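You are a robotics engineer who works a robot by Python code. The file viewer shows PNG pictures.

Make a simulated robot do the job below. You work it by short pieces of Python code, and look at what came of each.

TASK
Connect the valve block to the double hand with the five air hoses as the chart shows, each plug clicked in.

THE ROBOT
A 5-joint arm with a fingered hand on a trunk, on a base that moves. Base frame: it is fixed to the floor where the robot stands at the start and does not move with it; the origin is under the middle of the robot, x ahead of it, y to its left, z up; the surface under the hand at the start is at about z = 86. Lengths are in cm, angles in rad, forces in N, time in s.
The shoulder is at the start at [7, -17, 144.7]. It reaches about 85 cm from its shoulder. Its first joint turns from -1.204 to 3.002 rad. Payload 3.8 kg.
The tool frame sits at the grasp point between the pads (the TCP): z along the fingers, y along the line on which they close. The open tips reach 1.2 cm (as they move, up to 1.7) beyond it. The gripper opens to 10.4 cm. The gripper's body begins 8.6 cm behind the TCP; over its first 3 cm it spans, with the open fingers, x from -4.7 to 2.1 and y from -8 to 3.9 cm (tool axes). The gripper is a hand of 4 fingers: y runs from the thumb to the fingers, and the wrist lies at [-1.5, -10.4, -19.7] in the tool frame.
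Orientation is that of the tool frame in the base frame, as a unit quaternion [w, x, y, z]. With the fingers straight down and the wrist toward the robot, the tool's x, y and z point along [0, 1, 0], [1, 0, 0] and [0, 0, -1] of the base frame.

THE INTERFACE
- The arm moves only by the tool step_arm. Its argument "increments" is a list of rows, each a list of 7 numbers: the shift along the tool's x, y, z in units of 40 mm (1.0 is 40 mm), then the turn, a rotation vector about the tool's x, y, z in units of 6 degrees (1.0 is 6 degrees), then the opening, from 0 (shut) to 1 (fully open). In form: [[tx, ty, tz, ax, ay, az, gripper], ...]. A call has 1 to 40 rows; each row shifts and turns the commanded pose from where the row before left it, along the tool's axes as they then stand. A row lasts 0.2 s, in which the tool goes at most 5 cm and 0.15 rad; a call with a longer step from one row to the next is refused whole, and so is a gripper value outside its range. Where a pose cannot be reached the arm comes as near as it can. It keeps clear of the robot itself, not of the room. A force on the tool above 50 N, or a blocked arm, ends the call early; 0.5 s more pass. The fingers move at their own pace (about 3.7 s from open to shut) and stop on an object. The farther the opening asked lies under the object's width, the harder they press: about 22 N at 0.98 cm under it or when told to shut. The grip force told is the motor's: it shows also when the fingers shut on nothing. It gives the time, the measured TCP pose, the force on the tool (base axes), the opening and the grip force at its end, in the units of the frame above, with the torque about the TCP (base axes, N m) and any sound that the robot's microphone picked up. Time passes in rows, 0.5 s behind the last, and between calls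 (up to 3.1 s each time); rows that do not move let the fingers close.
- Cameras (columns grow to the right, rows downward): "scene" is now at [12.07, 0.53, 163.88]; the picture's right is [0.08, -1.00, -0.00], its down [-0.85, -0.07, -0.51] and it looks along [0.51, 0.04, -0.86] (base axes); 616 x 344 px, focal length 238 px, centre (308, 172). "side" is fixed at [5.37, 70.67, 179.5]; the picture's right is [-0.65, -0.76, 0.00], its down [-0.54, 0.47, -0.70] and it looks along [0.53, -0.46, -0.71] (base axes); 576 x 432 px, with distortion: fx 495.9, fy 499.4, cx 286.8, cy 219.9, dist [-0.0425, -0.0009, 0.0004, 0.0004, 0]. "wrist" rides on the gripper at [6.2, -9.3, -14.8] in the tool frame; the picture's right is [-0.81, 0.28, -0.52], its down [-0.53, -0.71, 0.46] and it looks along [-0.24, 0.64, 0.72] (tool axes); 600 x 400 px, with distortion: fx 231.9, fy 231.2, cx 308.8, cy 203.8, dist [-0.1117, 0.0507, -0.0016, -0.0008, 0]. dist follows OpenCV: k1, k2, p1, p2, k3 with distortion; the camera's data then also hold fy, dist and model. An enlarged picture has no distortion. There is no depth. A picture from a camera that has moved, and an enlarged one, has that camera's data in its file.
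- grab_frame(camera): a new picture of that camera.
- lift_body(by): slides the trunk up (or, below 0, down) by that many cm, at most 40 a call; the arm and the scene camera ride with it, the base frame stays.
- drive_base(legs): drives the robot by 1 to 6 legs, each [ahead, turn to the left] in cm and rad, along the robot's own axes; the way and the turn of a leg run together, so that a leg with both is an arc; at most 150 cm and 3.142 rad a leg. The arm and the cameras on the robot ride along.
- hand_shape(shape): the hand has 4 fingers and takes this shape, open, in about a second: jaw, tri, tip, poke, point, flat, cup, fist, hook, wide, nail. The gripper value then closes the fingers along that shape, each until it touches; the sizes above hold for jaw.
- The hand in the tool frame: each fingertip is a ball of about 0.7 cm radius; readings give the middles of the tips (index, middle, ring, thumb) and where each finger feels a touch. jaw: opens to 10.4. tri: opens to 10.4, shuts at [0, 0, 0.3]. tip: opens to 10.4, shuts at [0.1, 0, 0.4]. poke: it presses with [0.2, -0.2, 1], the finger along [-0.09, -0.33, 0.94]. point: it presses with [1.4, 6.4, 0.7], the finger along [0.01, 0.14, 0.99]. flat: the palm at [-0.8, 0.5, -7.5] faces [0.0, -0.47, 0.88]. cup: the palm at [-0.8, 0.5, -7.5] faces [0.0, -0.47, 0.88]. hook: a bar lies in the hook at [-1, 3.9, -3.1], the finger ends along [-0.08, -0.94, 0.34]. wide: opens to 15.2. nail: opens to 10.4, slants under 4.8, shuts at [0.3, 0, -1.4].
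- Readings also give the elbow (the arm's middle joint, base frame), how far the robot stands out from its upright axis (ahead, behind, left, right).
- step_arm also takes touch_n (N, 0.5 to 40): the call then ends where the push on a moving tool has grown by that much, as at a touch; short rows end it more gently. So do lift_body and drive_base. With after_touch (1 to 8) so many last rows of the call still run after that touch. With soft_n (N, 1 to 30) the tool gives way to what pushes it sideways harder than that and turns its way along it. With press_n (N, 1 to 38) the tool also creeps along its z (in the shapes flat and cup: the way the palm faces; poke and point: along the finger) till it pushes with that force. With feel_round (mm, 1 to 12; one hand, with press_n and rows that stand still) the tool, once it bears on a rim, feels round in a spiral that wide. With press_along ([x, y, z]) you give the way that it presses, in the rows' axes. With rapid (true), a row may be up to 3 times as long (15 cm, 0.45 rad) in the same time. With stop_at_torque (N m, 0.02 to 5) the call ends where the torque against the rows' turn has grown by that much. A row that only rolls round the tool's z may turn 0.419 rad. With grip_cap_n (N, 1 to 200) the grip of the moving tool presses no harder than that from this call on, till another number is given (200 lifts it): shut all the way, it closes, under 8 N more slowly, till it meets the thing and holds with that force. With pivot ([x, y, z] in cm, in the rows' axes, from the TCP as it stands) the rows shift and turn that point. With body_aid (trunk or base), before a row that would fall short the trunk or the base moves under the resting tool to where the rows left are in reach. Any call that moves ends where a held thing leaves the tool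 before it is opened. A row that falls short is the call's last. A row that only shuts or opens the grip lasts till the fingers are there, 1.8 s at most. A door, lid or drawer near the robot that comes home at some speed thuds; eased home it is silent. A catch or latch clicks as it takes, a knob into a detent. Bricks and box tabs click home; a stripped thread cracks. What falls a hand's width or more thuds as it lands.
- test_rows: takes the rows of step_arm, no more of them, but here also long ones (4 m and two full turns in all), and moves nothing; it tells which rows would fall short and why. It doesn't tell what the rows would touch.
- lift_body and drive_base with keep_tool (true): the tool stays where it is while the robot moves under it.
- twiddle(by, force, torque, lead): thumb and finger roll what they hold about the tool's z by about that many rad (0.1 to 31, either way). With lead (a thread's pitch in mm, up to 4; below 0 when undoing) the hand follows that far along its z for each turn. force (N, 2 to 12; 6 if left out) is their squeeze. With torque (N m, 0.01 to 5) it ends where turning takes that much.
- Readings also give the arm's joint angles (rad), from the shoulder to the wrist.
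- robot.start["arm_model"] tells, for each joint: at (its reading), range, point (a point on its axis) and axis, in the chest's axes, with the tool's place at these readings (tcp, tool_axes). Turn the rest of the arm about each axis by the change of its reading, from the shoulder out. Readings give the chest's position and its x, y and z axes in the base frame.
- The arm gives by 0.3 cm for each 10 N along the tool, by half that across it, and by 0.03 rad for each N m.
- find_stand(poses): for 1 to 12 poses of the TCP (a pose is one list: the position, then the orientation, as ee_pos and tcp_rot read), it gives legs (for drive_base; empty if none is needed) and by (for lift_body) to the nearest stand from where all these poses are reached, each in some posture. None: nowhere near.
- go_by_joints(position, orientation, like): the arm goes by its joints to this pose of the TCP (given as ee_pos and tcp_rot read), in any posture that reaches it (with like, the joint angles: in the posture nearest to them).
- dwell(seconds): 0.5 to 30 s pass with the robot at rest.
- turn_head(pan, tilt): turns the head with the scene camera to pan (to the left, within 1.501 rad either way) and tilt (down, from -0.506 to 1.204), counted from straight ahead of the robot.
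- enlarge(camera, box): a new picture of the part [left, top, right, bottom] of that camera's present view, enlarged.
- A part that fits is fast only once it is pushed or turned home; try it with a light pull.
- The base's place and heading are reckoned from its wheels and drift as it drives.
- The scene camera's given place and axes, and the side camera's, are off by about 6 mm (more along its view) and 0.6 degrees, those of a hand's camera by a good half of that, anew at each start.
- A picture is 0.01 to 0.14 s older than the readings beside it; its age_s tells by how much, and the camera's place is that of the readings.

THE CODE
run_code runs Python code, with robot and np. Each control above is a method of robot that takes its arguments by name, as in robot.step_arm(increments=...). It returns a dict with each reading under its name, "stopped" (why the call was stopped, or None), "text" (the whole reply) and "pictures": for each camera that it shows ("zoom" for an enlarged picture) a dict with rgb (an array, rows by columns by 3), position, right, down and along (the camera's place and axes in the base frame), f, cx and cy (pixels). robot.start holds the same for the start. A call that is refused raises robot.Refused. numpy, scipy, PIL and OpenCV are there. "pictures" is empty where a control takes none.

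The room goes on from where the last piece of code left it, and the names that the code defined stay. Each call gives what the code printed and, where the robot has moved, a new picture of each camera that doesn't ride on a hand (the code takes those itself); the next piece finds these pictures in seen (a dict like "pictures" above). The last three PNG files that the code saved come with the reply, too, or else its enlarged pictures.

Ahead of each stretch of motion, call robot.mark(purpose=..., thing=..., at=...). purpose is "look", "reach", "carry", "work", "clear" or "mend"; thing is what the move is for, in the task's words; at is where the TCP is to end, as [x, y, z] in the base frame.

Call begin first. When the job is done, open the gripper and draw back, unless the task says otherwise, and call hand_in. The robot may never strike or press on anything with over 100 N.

Request:
begin()

```text
The code runs in /workdir/runs/start0.
clock: 0.0
ee_pos: [56.18, -44.64, 115.29]
tcp_rot: [0.0, 0.707, 0.707, 0.0]
force: [-0.4, 0.3, 0.8]
wrist_torque: [-0.01, -0.01, -0.02]
finger_gap: 10.36
gripper_force: 0.1
shape: jaw
fingertips: [[0.6, 5.83, 0.28], [-1.13, 5.88, 0.46], [-2.84, 5.94, -0.04], [-0.02, -5.91, 0.19]]
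joint angles: [-0.925, 2.285, 0.0, 1.513, 0.0, 0.058, 2.285]
elbow: [26.53, -42.53, 155.77]
trunk travel left (down, up): [-89.9, 4.1]
robot x, y, heading: [-0.11, 0.06, 0.005]
stands out: [63.9, 27.2, 30.9, 51.8]
chest position: [0.08, -0.23, 144.6]
chest axes: [[1.0, 0.0, -0.0001], [0.0, 1.0, 0.0003], [0.0001, -0.0003, 1.0]]
head pan, tilt: [0.08, 1.03]
at 0 s; pictures: scene, side
```

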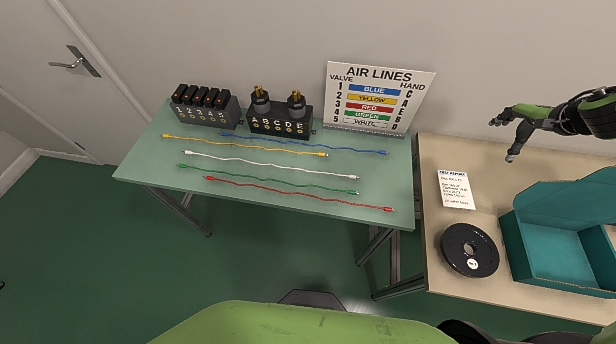

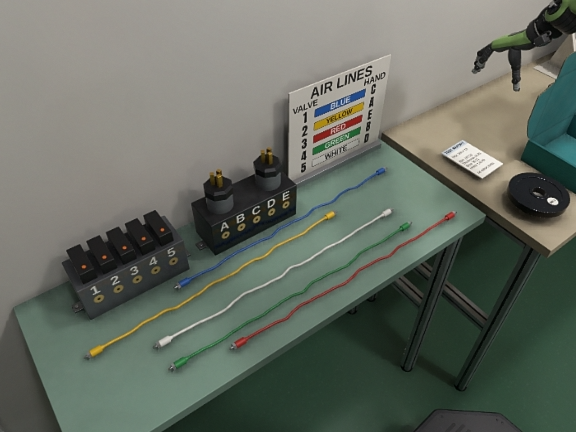

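```python
import json
print({k:(v if k not in('pictures',) else list(v.keys())) for k,v in robot.start.items()})
from PIL import Image
def save(p,name):
    Image.fromarray(np.asarray(p['rgb']).astype('uint8')).save(name)
z1=robot.enlarge(camera='scene',box=[315,50,445,145]);print({k:v for k,v in z1['pictures']['zoom'].items() if k!='rgb'}, z1['pictures']['zoom']['rgb'].shape)
z2=robot.enlarge(camera='scene',box=[155,70,325,160])
z3=robot.enlarge(camera='side',box=[50,130,310,330])
save(z1['pictures']['zoom'],'a.png');save(z2['pictures']['zoom'],'b.png');save(z3['pictures']['zoom'],'c.png')
```

```text
{'stopped': None, 'text': 'clock: 0.0\nee_pos: [56.18, -44.64, 115.29]\ntcp_rot: [0.0, 0.707, 0.707, 0.0]\nforce: [-0.4, 0.3, 0.8]\nwrist_torque: [-0.01, -0.01, -0.02]\nfinger_gap: 10.36\ngripper_force: 0.1\nshape: jaw\nfingertips: [[0.6, 5.83, 0.28], [-1.13, 5.88, 0.46], [-2.84, 5.94, -0.04], [-0.02, -5.91, 0.19]]\njoint angles: [-0.925, 2.285, 0.0, 1.513, 0.0, 0.058, 2.285]\nelbow: [26.53, -42.53, 155.77]\ntrunk travel left (down, up): [-89.9, 4.1]\nrobot x, y, heading: [-0.11, 0.06, 0.005]\nstands out: [63.9, 27.2, 30.9, 51.8]\nchest position: [0.08, -0.23, 144.6]\nchest axes: [[1.0, 0.0, -0.0001], [0.0, 1.0, 0.0003], [0.0001, -0.0003, 1.0]]\nhead pan, tilt: [0.08, 1.03]', 'clock': 0.0, 'ee_pos': [56.18, -44.64, 115.29], 'tcp_rot': [0.0, 0.707, 0.707, 0.0], 'force': [-0.4, 0.3, 0.8], 'wrist_torque': [-0.01, -0.01, -0.02], 'finger_gap': 10.36, 'gripper_force': 0.1, 'shape': 'jaw', 'fingertips': [[0.6, 5.83, 0.28], [-1.13, 5.88, 0.46], [-2.84, 5.94, -0.04], [-0.02, -5.91, 0.19]], 'joint angles': [-0.925, 2.285, 0.0, 1.513, 0.0, 0.058, 2.285], 'elbow': [26.53, -42.53, 155.77], 'trunk travel left (down, up)': [-89.9, 4.1], 'robot x, y, heading': [-0.11, 0.06, 0.005], 'stands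 out': [63.9, 27.2, 30.9, 51.8], 'chest position': [0.08, -0.23, 144.6], 'chest axes': [[1.0, 0.0, -0.0001], [0.0, 1.0, 0.0003], [0.0001, -0.0003, 1.0]], 'head pan, tilt': [0.08, 1.03], 'pictures': ['scene', 'wrist', 'side'], 'arm_model': {'at': [-0.92502, 2.28429, 0.0, 1.51407, 0.0, 0.05672, 2.28429], 'range': [[-1.15192, 2.96706], [-0.40143, 2.56563], [0.0, 0.0], [0.03491, 2.51327], [0.0, 0.0], [-2.00713, 2.00713], [-3.00197, 3.00197]], 'point': [[6.99, -10.0, 0.01], [6.99, -16.92, 0.01], [12.32, -24.62, 4.03], [26.52, -42.59, 11.03], [33.69, -45.22, 5.3], [45.84, -46.05, -9.64], [49.15, -46.05, -14.03]], 'axis': [[0.0, -1.0, 0.0003], [-0.6019, 0.0002, 0.7986], [0.0, 0.0, 0.0], [0.6038, 0.6546, 0.4549], [0.0, 0.0, 0.0], [0.6038, 0.6546, 0.4549], [0.6019, -0.0002, -0.7986]], 'slides': [False, False, False, False, False, False, False], 'tcp': [56.29, -44.55, -29.36], 'tool_axes': [[-0.0001, 1.0, -0.0003], [1.0, 0.0001, 0.0001], [0.0001, -0.0003, -1.0]]}}
{'position': array([ 12.07,   0.53, 163.88]), 'right': array([ 8.000e-02, -9.968e-01, -3.000e-04]), 'down': array([-0.8545, -0.0684, -0.5149]), 'along': array([ 0.5132,  0.0414, -0.8572]), 'f': 863.6, 'cx': 47.3, 'cy': 441.8, 'age_s': 0.123} (344, 616, 3)
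at 0 s; pictures: a.png, b.png, c.png
```

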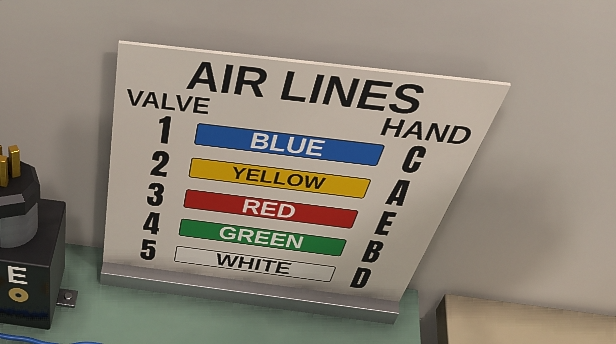

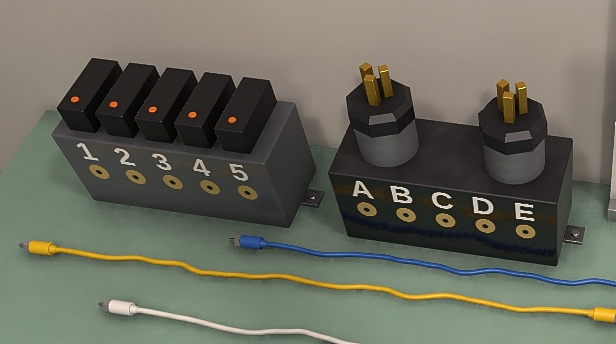

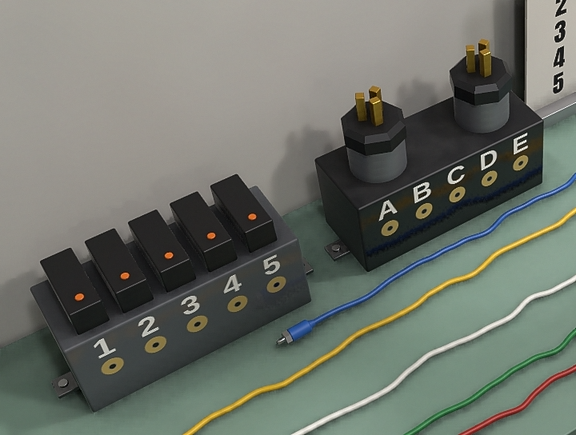

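```python
import cv2
def zoom(cam,box):
    return robot.enlarge(camera=cam,box=box)['pictures']['zoom']
def zc(cam,u,v,mag=6):
    W,H={'scene':(616,344),'side':(576,432),'wrist':(600,400)}[cam]
    w,h=W/mag/2,H/mag/2
    u=min(max(u,w),W-w);v=min(max(v,h),H-h)
    return zoom(cam,[u-w,v-h,u+w,v+h])
def up(p,name,s=2,grid=True):
    im=cv2.resize(np.asarray(p['rgb']).astype('uint8'),None,fx=s,fy=s,interpolation=cv2.INTER_CUBIC)
    Image.fromarray(im).save(name)
Z={}
Z['sv']=zc('scene',203,110); Z['sh']=zc('scene',280,118)
Z['dv']=zc('side',135,280,5); Z['dh']=zc('side',255,220)
def tile(ps,name,cols=2,s=1):
    ims=[np.asarray(p['rgb'] if isinstance(p,dict) else p).astype('uint8') for p in ps]
    h=max(i.shape[0] for i in ims);w=max(i.shape[1] for i in ims)
    rows=(len(ims)+cols-1)//cols
    o=np.zeros((rows*h,cols*w,3),'uint8')
    for k,i in enumerate(ims):
        o[(k//cols)*h:(k//cols)*h+i.shape[0],(k%cols)*w:(k%cols)*w+i.shape[1]]=i
    if s!=1:o=cv2.resize(o,None,fx=s,fy=s,interpolation=cv2.INTER_CUBIC)
    Image.fromarray(o).save(name)
tile([Z['sv'],Z['sh']],'a.png',1,2)
tile([Z['dv'],Z['dh']],'b.png',2,1.5)
save(robot.start['pictures']['wrist'],'c.png')
for k in Z: print({a:b for a,b in Z[k].items() if a!='rgb'},Z[k]['rgb'].shape)
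print({a:b for a,b in robot.start['pictures']['wrist'].items() if a!='rgb'})
```

```text
{'position': array([ 12.07,   0.53, 163.88]), 'right': array([ 8.000e-02, -9.968e-01, -3.000e-04]), 'down': array([-0.8545, -0.0684, -0.5149]), 'along': array([ 0.5132,  0.0414, -0.8572]), 'f': 1429.3, 'cx': 937.3, 'cy': 543.6, 'age_s': 0.123} (344, 616, 3)
{'position': array([ 12.07,   0.53, 163.88]), 'right': array([ 8.000e-02, -9.968e-01, -3.000e-04]), 'down': array([-0.8545, -0.0684, -0.5149]), 'along': array([ 0.5132,  0.0414, -0.8572]), 'f': 1429.3, 'cx': 475.8, 'cy': 495.6, 'age_s': 0.123} (344, 616, 3)
{'position': array([  5.37,  70.67, 179.5 ]), 'right': array([-0.6539, -0.7566,  0.    ]), 'down': array([-0.5404,  0.4671, -0.6998]), 'along': array([ 0.5295, -0.4576, -0.7143]), 'f': 2438.3, 'cx': 1039.9, 'cy': -78.4, 'age_s': 0.128} (435, 576, 3)
{'position': array([  5.37,  70.67, 179.5 ]), 'right': array([-0.6539, -0.7566,  0.    ]), 'down': array([-0.5404,  0.4671, -0.6998]), 'along': array([ 0.5295, -0.4576, -0.7143]), 'f': 2972.6, 'cx': 478.9, 'cy': 217.0, 'age_s': 0.128} (435, 576, 3)
{'position': array([ 47.01, -38.5 , 130.  ]), 'right': array([ 0.2741, -0.8111,  0.5167]), 'down': array([-0.7145, -0.5314, -0.4551]), 'along': array([ 0.6437, -0.2445, -0.7252]), 'f': 231.9, 'cx': 308.8, 'cy': 203.8, 'fy': 231.2, 'dist': array([-0.1117,  0.0507, -0.0016, -0.0008,  0.    ]), 'model': 'radial', 'age_s': 0.13}
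at 0 s; pictures: a.png, b.png, c.png
```

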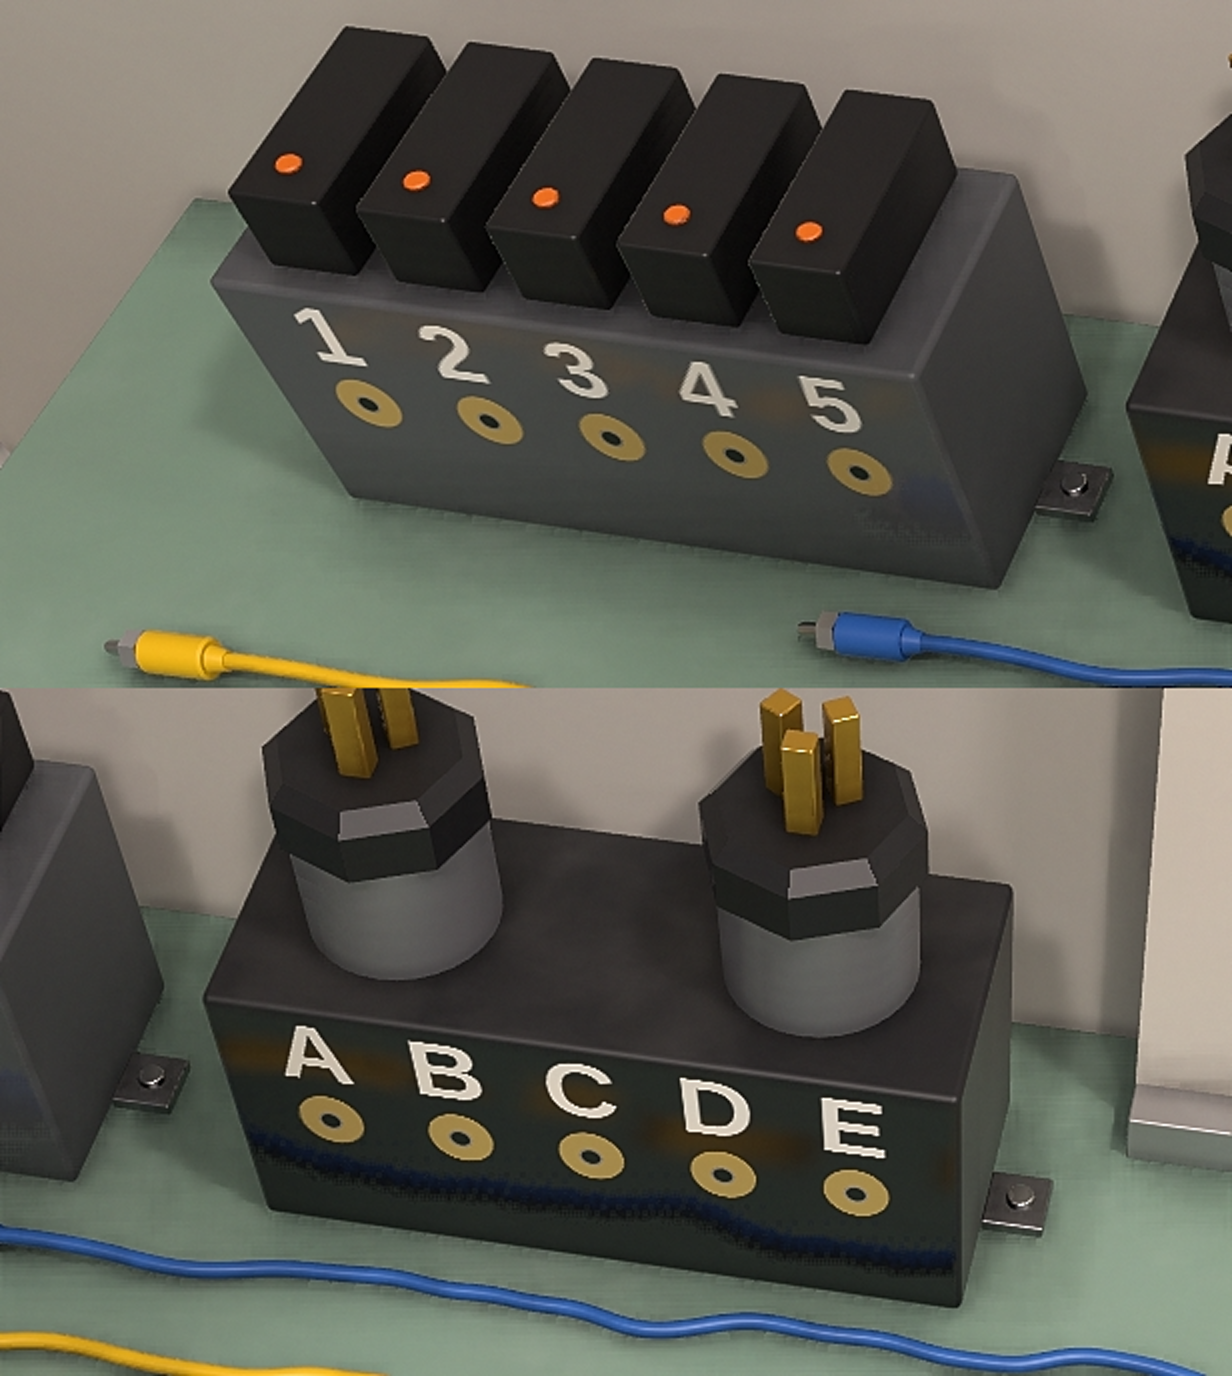

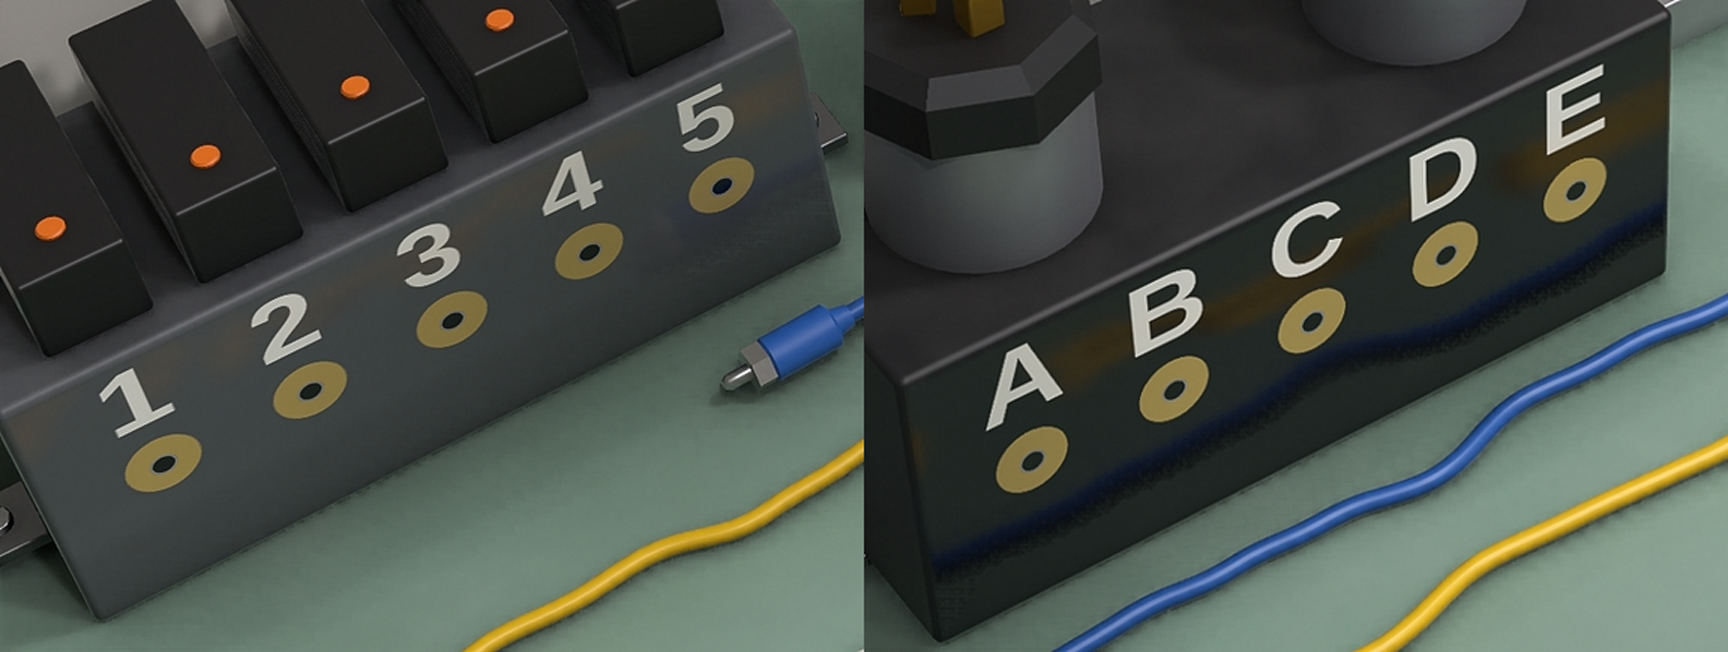

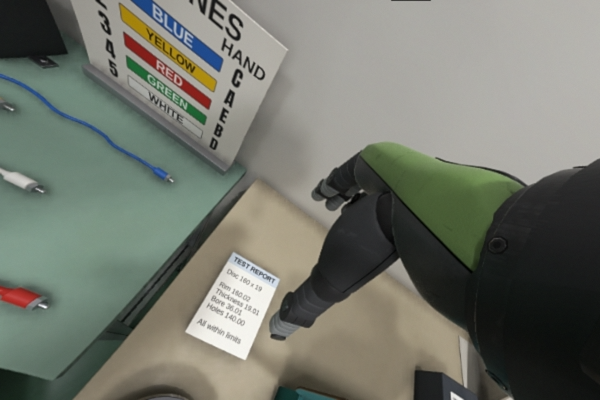

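```python
def ray(p,u,v):
    if 'dist' in p and p['dist'] is not None:
        K=np.array([[p['f'],0,p['cx']],[0,p['fy'],p['cy']],[0,0,1.]])
        x,y=cv2.undistortPointsIter(np.array([[[u,v]]],float),K,np.array(p['dist'],float),None,None,(3,100,1e-9))[0,0]
    else:
        x,y=(u-p['cx'])/p['f'],(v-p['cy'])/p['f']
    d=np.array(p['along'])+x*np.array(p['right'])+y*np.array(p['down'])
    return np.array(p['position'],float),d/np.linalg.norm(d)
def proj(p,X):
    X=np.atleast_2d(X)-np.array(p['position'])
    x=X@np.array(p['right']);y=X@np.array(p['down']);z=X@np.array(p['along'])
    x=x/z;y=y/z
    if 'dist' in p and p['dist'] is not None:
        k1,k2,p1,p2,k3=p['dist'];r2=x*x+y*y;s=1+k1*r2+k2*r2*r2+k3*r2**3
        x,y=x*s+2*p1*x*y+p2*(r2+2*x*x),y*s+p1*(r2+2*y*y)+2*p2*x*y
    return np.squeeze(np.c_[p['cx']+p['f']*x,p['cy']+p.get('fy',p['f'])*y])
def tri(rs):
    A=np.zeros((3,3));b=np.zeros(3)
    for o,d in rs:
        M=np.eye(3)-np.outer(d,d);A+=M;b+=M@o
    X=np.linalg.solve(A,b)
    return X,[np.linalg.norm(np.cross(X-o,d)) for o,d in rs]
def onz(p,u,v,z):
    o,d=ray(p,u,v);return o+d*(z-o[2])/d[2]
np.set_printoptions(precision=3,suppress=True,linewidth=160)
def ringc(p,u,v,r):
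    im=np.asarray(p['rgb']).astype(float)
    y,x=np.mgrid[:im.shape[0],:im.shape[1]]
    m=((im[...,0]-im[...,2])>35)&((x-u)**2+(y-v)**2<r*r)&(im[...,1]>70)
    from scipy import ndimage as ni
    m=ni.binary_fill_holes(ni.binary_closing(m))
    l,n=ni.label(m);k=l[int(v),int(u)]
    m=l==k
    return x[m].mean(),y[m].mean(),m.sum()
sv=[(369,404),(490,421),(611,438),(735,455),(859,472)]
sh=[(331,1120),(460,1138),(591,1156),(723,1174),(856,1194)]
dv=[(163,463),(310,391),(452,320),(589,252),(721,186)]
dh=[(1032,460),(1174,390),(1311,322),(1445,255),(1575,191)]
obs={}
for n,a,b in zip('12345',sv,dv):
    obs[n]=[(Z['sv'],ringc(Z['sv'],a[0]/2,a[1]/2,22)),(Z['dv'],ringc(Z['dv'],b[0]/1.5,b[1]/1.5,33))]
for n,a,b in zip('ABCDE',sh,dh):
    obs[n]=[(Z['sh'],ringc(Z['sh'],a[0]/2,a[1]/2-344,22)),(Z['dh'],ringc(Z['dh'],b[0]/1.5-576,b[1]/1.5,33))]
P0={}
for n in obs:
    X,e=tri([ray(p,c[0],c[1]) for p,c in obs[n]]);P0[n]=X;print(n,X,np.round(e,2),[np.round(c,1) for p,c in obs[n]])
pl_s={'bL':(224,134),'bR':(396,153),'yL':(166,136),'yR':(322,155),'wL':(188,153),'wR':(352,177),'gL':(182,166),'gR':(353,192),'rL':(209,179),'rR':(388,209)}
pl_d={'bL':(183,284),'bR':(381,171),'yL':(94,352),'yR':(330,215),'wL':(163,342),'wR':(388,212),'gL':(178,364),'gR':(406,226),'rL':(239,344),'rR':(450,215)}
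ZS={k:zc('scene',*v) for k,v in pl_s.items()};ZD={k:zc('side',*v) for k,v in pl_d.items()}
def crop(p,w=200,h=120):
    im=p['rgb'];H,W=im.shape[:2];return im[H//2-h//2:H//2+h//2,W//2-w//2:W//2+w//2]
tile([crop(ZS[k]) for k in ZS],'a.png',2,3);tile([crop(ZD[k]) for k in ZD],'b.png',2,3)
```

```text
1 [81.458 60.301 88.753] [0.14 0.14] [array([184.1, 201.1, 514. ]), array([ 108.4,  308.2, 1396. ])]
2 [80.996 55.693 88.785] [0.16 0.16] [array([244.5, 209.6, 514. ]), array([ 206.2,  259.5, 1322. ])]
3 [80.55  51.09  88.798] [0.18 0.18] [array([305.6, 218.1, 514. ]), array([ 300.8,  212.4, 1243. ])]
4 [80.115 46.485 88.789] [0.2 0.2] [array([367.3, 226.9, 514. ]), array([ 392.2,  167. , 1176. ])]
5 [79.683 41.89  88.794] [0.22 0.22] [array([429.4, 235.5, 519. ]), array([ 480.5,  122.9, 1082. ])]
A [78.381 27.544 88.722] [0.27 0.27] [array([165.4, 215.2, 546. ]), array([ 111.5,  306. , 1457. ])]
B [77.976 22.922 88.68 ] [0.29 0.29] [array([230.1, 224.3, 559. ]), array([ 206.3,  258.8, 1410. ])]
C [77.581 18.302 88.629] [0.31 0.31] [array([295.3, 233.4, 565. ]), array([ 298. ,  213.1, 1349. ])]
D [77.197 13.665 88.554] [0.33 0.33] [array([361.2, 242.7, 575. ]), array([ 387.2,  168.9, 1291. ])]
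E [76.823  9.027 88.48 ] [0.35 0.35] [array([427.6, 252. , 577. ]), array([ 473.5,  125.9, 1237. ])]
at 0 s; pictures: a.png, b.png
```

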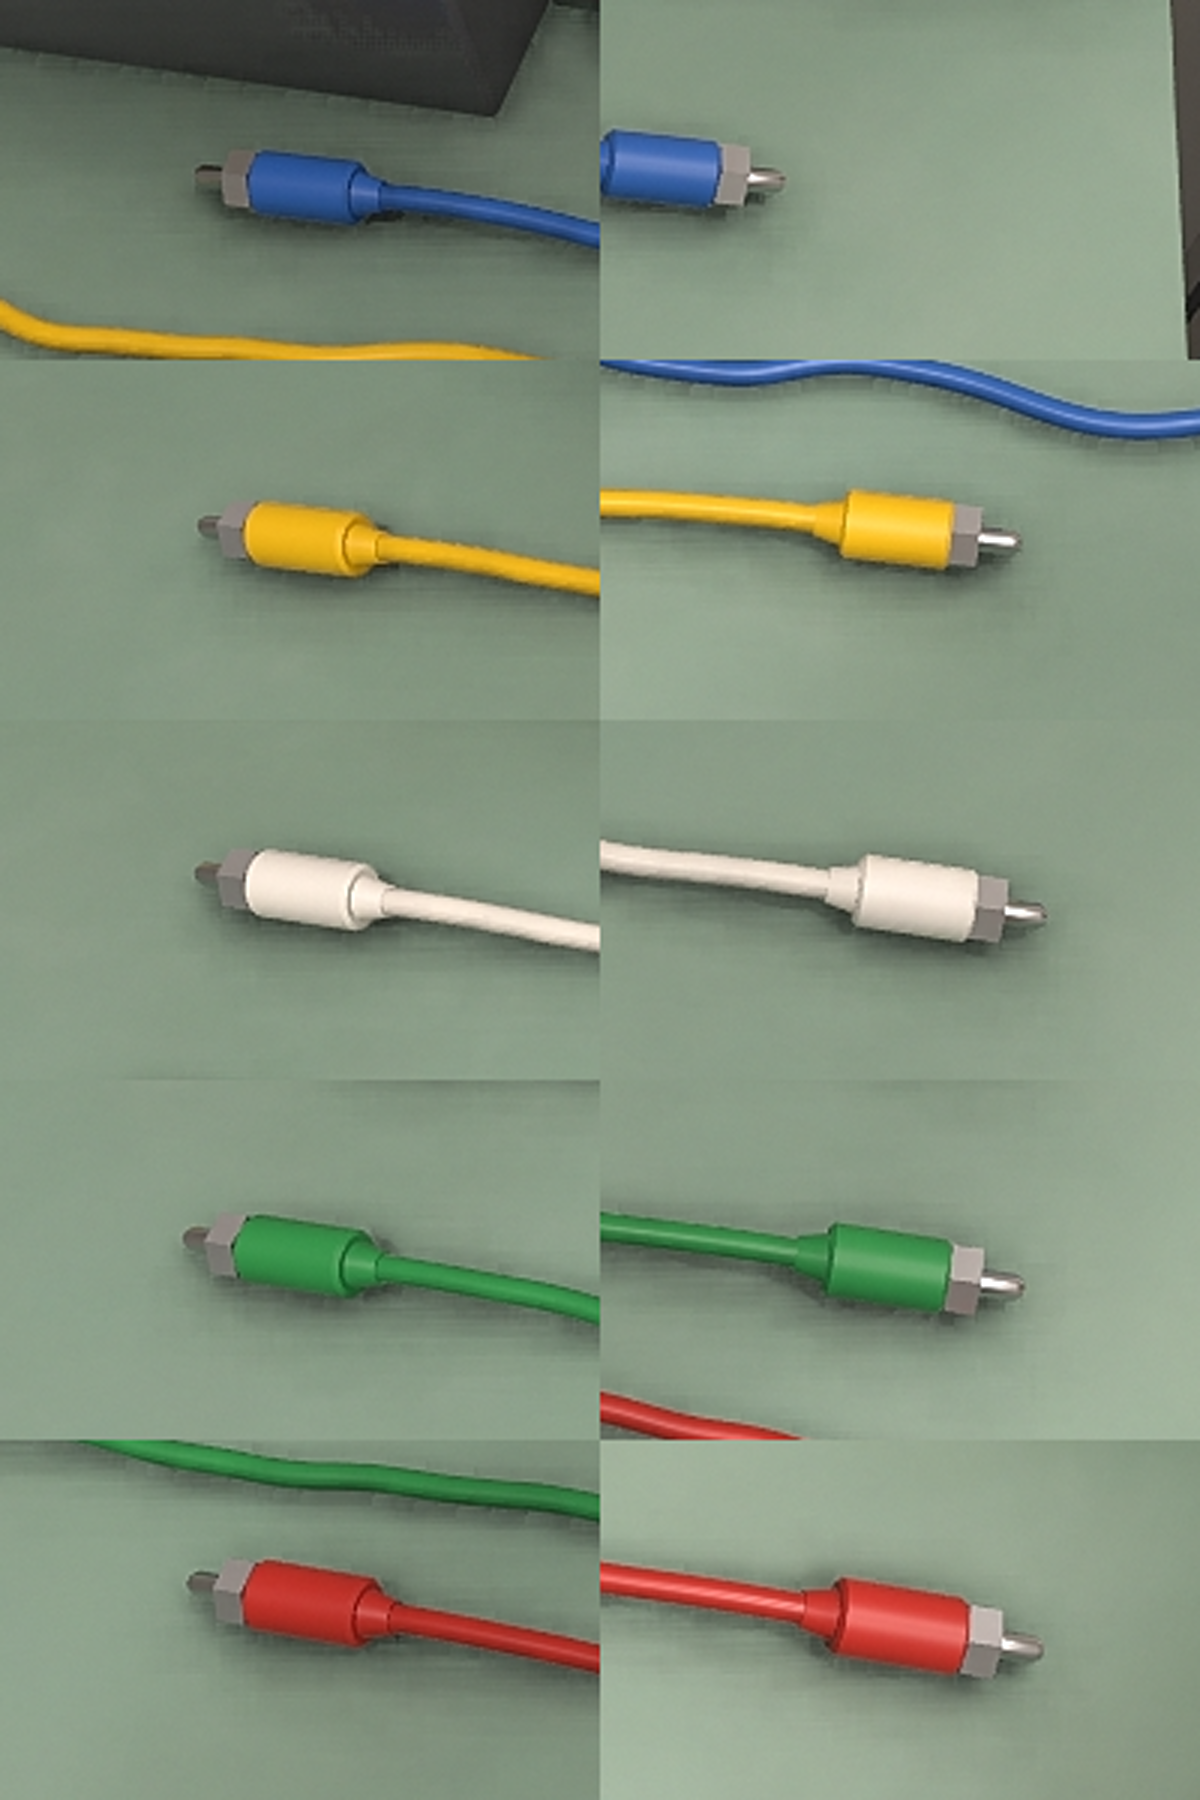

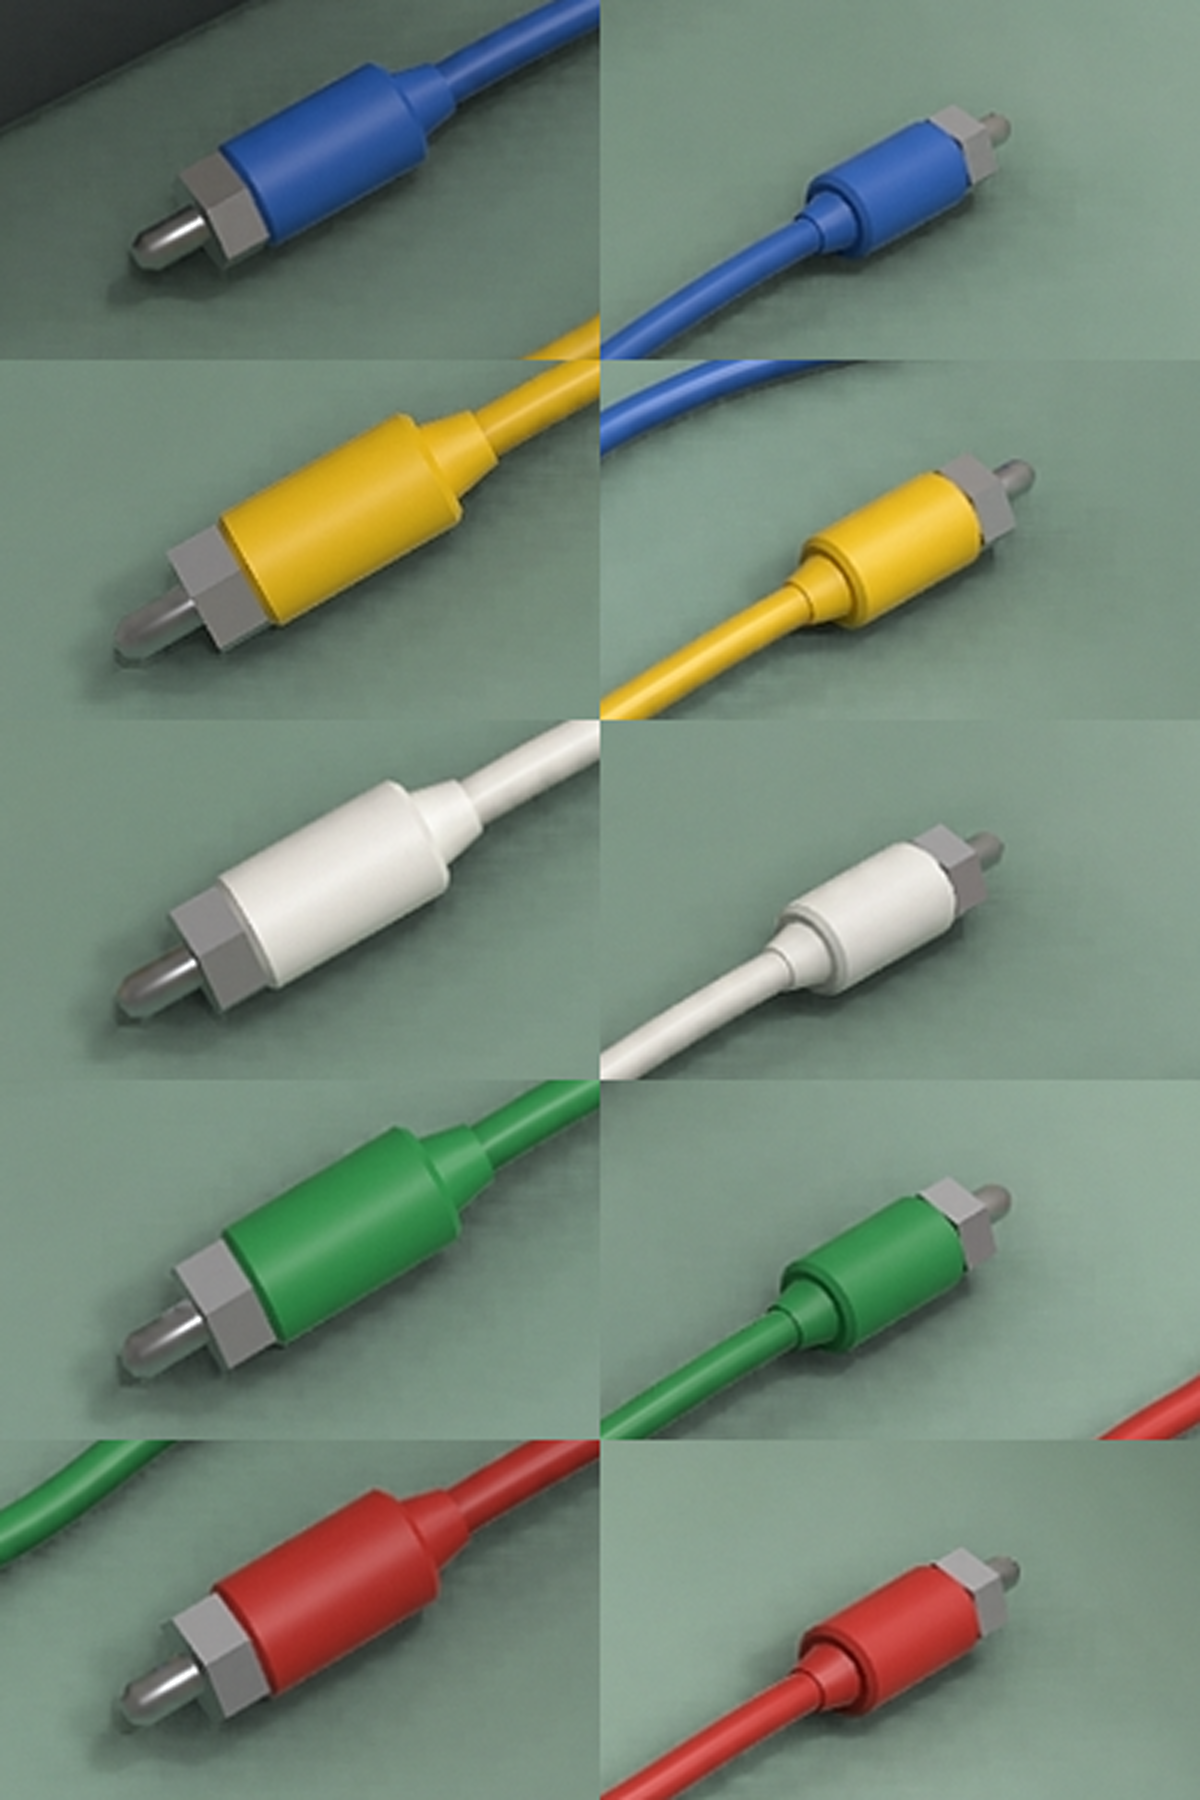

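```python
keys=list(pl_s)
tip_s={'bL':(196,176),'bR':(786,181),'yL':(199,524),'yR':(1021,542),'wL':(196,873),'wR':(1047,915),'gL':(184,1238),'gR':(1025,1286),'rL':(188,1583),'rR':(1043,1649)}
rear_s={'bL':(381,195),'bR':None,'yL':(378,546),'yR':(816,519),'wL':(386,901),'wR':(828,884),'gL':(380,1268),'gR':(799,1252),'rL':(392,1618),'rR':(804,1607)}
tip_d={'bL':(136,256),'bR':(1005,124),'yL':(119,648),'yR':(1029,471),'wL':(122,1004),'wR':(999,843),'gL':(125,1362),'gR':(1005,1196),'rL':(127,1710),'rR':(1015,1567)}
rear_d={'bL':(446,84),'bR':(808,230),'yL':(486,436),'yR':(799,601),'wL':(470,806),'wR':(776,968),'gL':(480,1150),'gR':(785,1325),'rL':(458,1513),'rR':(805,1687)}
def uncrop(p,k,uv):
    i=keys.index(k);H,W=p['rgb'].shape[:2]
    return (uv[0]+.5)/3-.5-(i%2)*200+W//2-100,(uv[1]+.5)/3-.5-(i//2)*120+H//2-60
for k in keys:
    obs[k+'t']=[(ZS[k],uncrop(ZS[k],k,tip_s[k])),(ZD[k],uncrop(ZD[k],k,tip_d[k]))]
    X,e=tri([ray(p,c[0],c[1]) for p,c in obs[k+'t']]);P0[k+'t']=X
    if rear_s[k]:
        obs[k+'r']=[(ZS[k],uncrop(ZS[k],k,rear_s[k])),(ZD[k],uncrop(ZD[k],k,rear_d[k]))]
        Y,e2=tri([ray(p,c[0],c[1]) for p,c in obs[k+'r']]);P0[k+'r']=Y
        print(k,X,Y,np.round(e,2),np.linalg.norm(X-Y),np.degrees(np.arctan2(*(X-Y)[1::-1])))
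    else: print(k,X)
S0=robot.start['pictures']['scene'];D0=robot.start['pictures']['side']
for n,a,b in [('valve bottom right',(Z['sv'],(998/2,588/2)),(Z['dv'],(840/1.5,245/1.5))),('valve bottom left',(Z['sv'],(352/2,496/2)),(Z['dv'],(103/1.5,622/1.5))),('valve top right',(Z['sv'],(915/2,378/2)),(Z['dv'],(793/1.5,27/1.5))),('hand top left',(Z['sh'],(206/2,998/2-344)),(Z['dh'],(905/1.5-576,380/1.5))),('hand bot left',(Z['sh'],(270/2,1209/2-344)),(Z['dh'],(943/1.5-576,641/1.5))),('hand bot right',(Z['sh'],(960/2,1307/2-344)),(Z['dh'],(1666/1.5-576,272/1.5))),('led1',(Z['sv'],(288/2,163/2)),(Z['dv'],(50/1.5,228/1.5))),('led4',(Z['sv'],(677/2,214/2)),(Z['dv'],(499/1.5,19/1.5)))]:
    obs[n]=[a,b]
    print(n,tri([ray(a[0],*a[1]),ray(b[0],*b[1])]))
for uv in [(112,177),(414,230),(411,132),(168,97)]: print(onz(S0,*uv,82.5))
print(tri([ray(S0,414,230),ray(D0,486,217)]))
print('chart',tri([ray(S0,327,61),ray(D0,289,93)]),tri([ray(S0,436,73),ray(D0,391,55)]))
print('claw',tri([ray(S0,258,87),ray(D0,215,172)]))
```

```text
bL [76.386 44.751 83.964] [76.034 40.084 84.101] [0.25 0.25] 4.681755358353315 85.68302180537991
bR [ 73.542 -29.006  82.323]
yL [73.369 69.283 84.064] [72.956 64.619 84.248] [0.08 0.08] 4.686176394727319 84.93676399620647
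yR [69.561 -3.436 83.413] [69.727  1.289 83.572] [0.44 0.44] 4.730164186090283 -92.01706378433231
wL [65.585 56.702 84.336] [65.138 52.081 84.394] [0.17 0.17] 4.642988772068952 84.46788343480016
wR [ 59.933 -16.035  83.299] [ 60.307 -11.298  83.368] [0.53 0.53] 4.751587286661753 -94.51094709253623
gL [58.949 56.928 84.523] [58.506 52.321 84.583] [0.17 0.17] 4.628293108536727 84.51364037489273
gR [ 53.13  -15.697  83.424] [ 53.476 -10.988  83.571] [0.57 0.57] 4.724366534592302 -94.19833497253514
rL [54.387 44.426 84.649] [53.884 39.826 84.697] [0.25 0.25] 4.62804380875665 83.7543072778622
rR [ 47.548 -28.473  83.166] [ 48.029 -23.73   83.281] [0.7 0.7] 4.768299312080249 -95.78980201714789
valve bottom right (array([79.563, 38.418, 83.014]), [np.float64(0.1969183533645642), np.float64(0.196918353364551)])
valve bottom left (array([81.916, 63.722, 83.073]), [np.float64(0.1169250529635006), np.float64(0.1169250529635263)])
valve top right (array([79.532, 38.363, 93.81 ]), [np.float64(0.2695119645153325), np.float64(0.2695119645153554)])
hand top left (array([78.734, 30.859, 93.892]), [np.float64(0.2484537340414727), np.float64(0.2484537340414745)])
hand bot left (array([78.758, 30.912, 83.19 ]), [np.float64(0.3005475941476511), np.float64(0.3005475941476448)])
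hand bot right (array([76.711,  5.391, 82.717]), [np.float64(0.3725510228411886), np.float64(0.3725510228411867)])
led1 (array([84.04 , 60.038, 97.313]), [np.float64(0.10247611518309489), np.float64(0.1024761151831452)])
led4 (array([82.724, 46.224, 97.337]), [np.float64(0.15230892274774688), np.float64(0.15230892274774654)])
[52.354 81.103 82.5  ]
[ 40.31  -34.112  82.5  ]
[ 85.015 -39.329  82.5  ]
[98.115 76.399 82.5  ]
(array([ 41.396, -34.461,  81.848]), [np.float64(0.8138446224638326), np.float64(0.8138446224638388)])
chart (array([ 86.247,   0.015, 114.092]), [np.float64(0.129414539196642), np.float64(0.12941453919664847)]) (array([ 84.483, -36.45 , 112.733]), [np.float64(0.019012637062096157), np.float64(0.01901263706211754)])
claw (array([ 83.793,  25.025, 103.997]), [np.float64(0.33625765582064415), np.float64(0.3362576558206386)])
at 0 s; pictures: none, as the robot has not moved
```

```python
Z['hs']=zoom('scene',[470,75,616,175]);Z['hd']=zoom('side',[456,0,576,100])
Z['hs6']=zc('scene',520,135);Z['hd6']=zc('side',505,62)
tile([Z['hs'],Z['hd'],Z['hs6'],Z['hd6']],'a.png',2,1.5)
Z['w1']=zc('wrist',160,175);Z['w2']=zc('wrist',30,185);Z['w3']=zc('wrist',30,300);Z['w4']=zc('wrist',30,100);Z['w5']=zc('wrist',335,195);Z['w6']=zc('wrist',285,320)
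tile([Z['w%d'%i] for i in range(1,7)],'b.png',2,1)
```

```text
at 0 s; pictures: a.png, b.png
```

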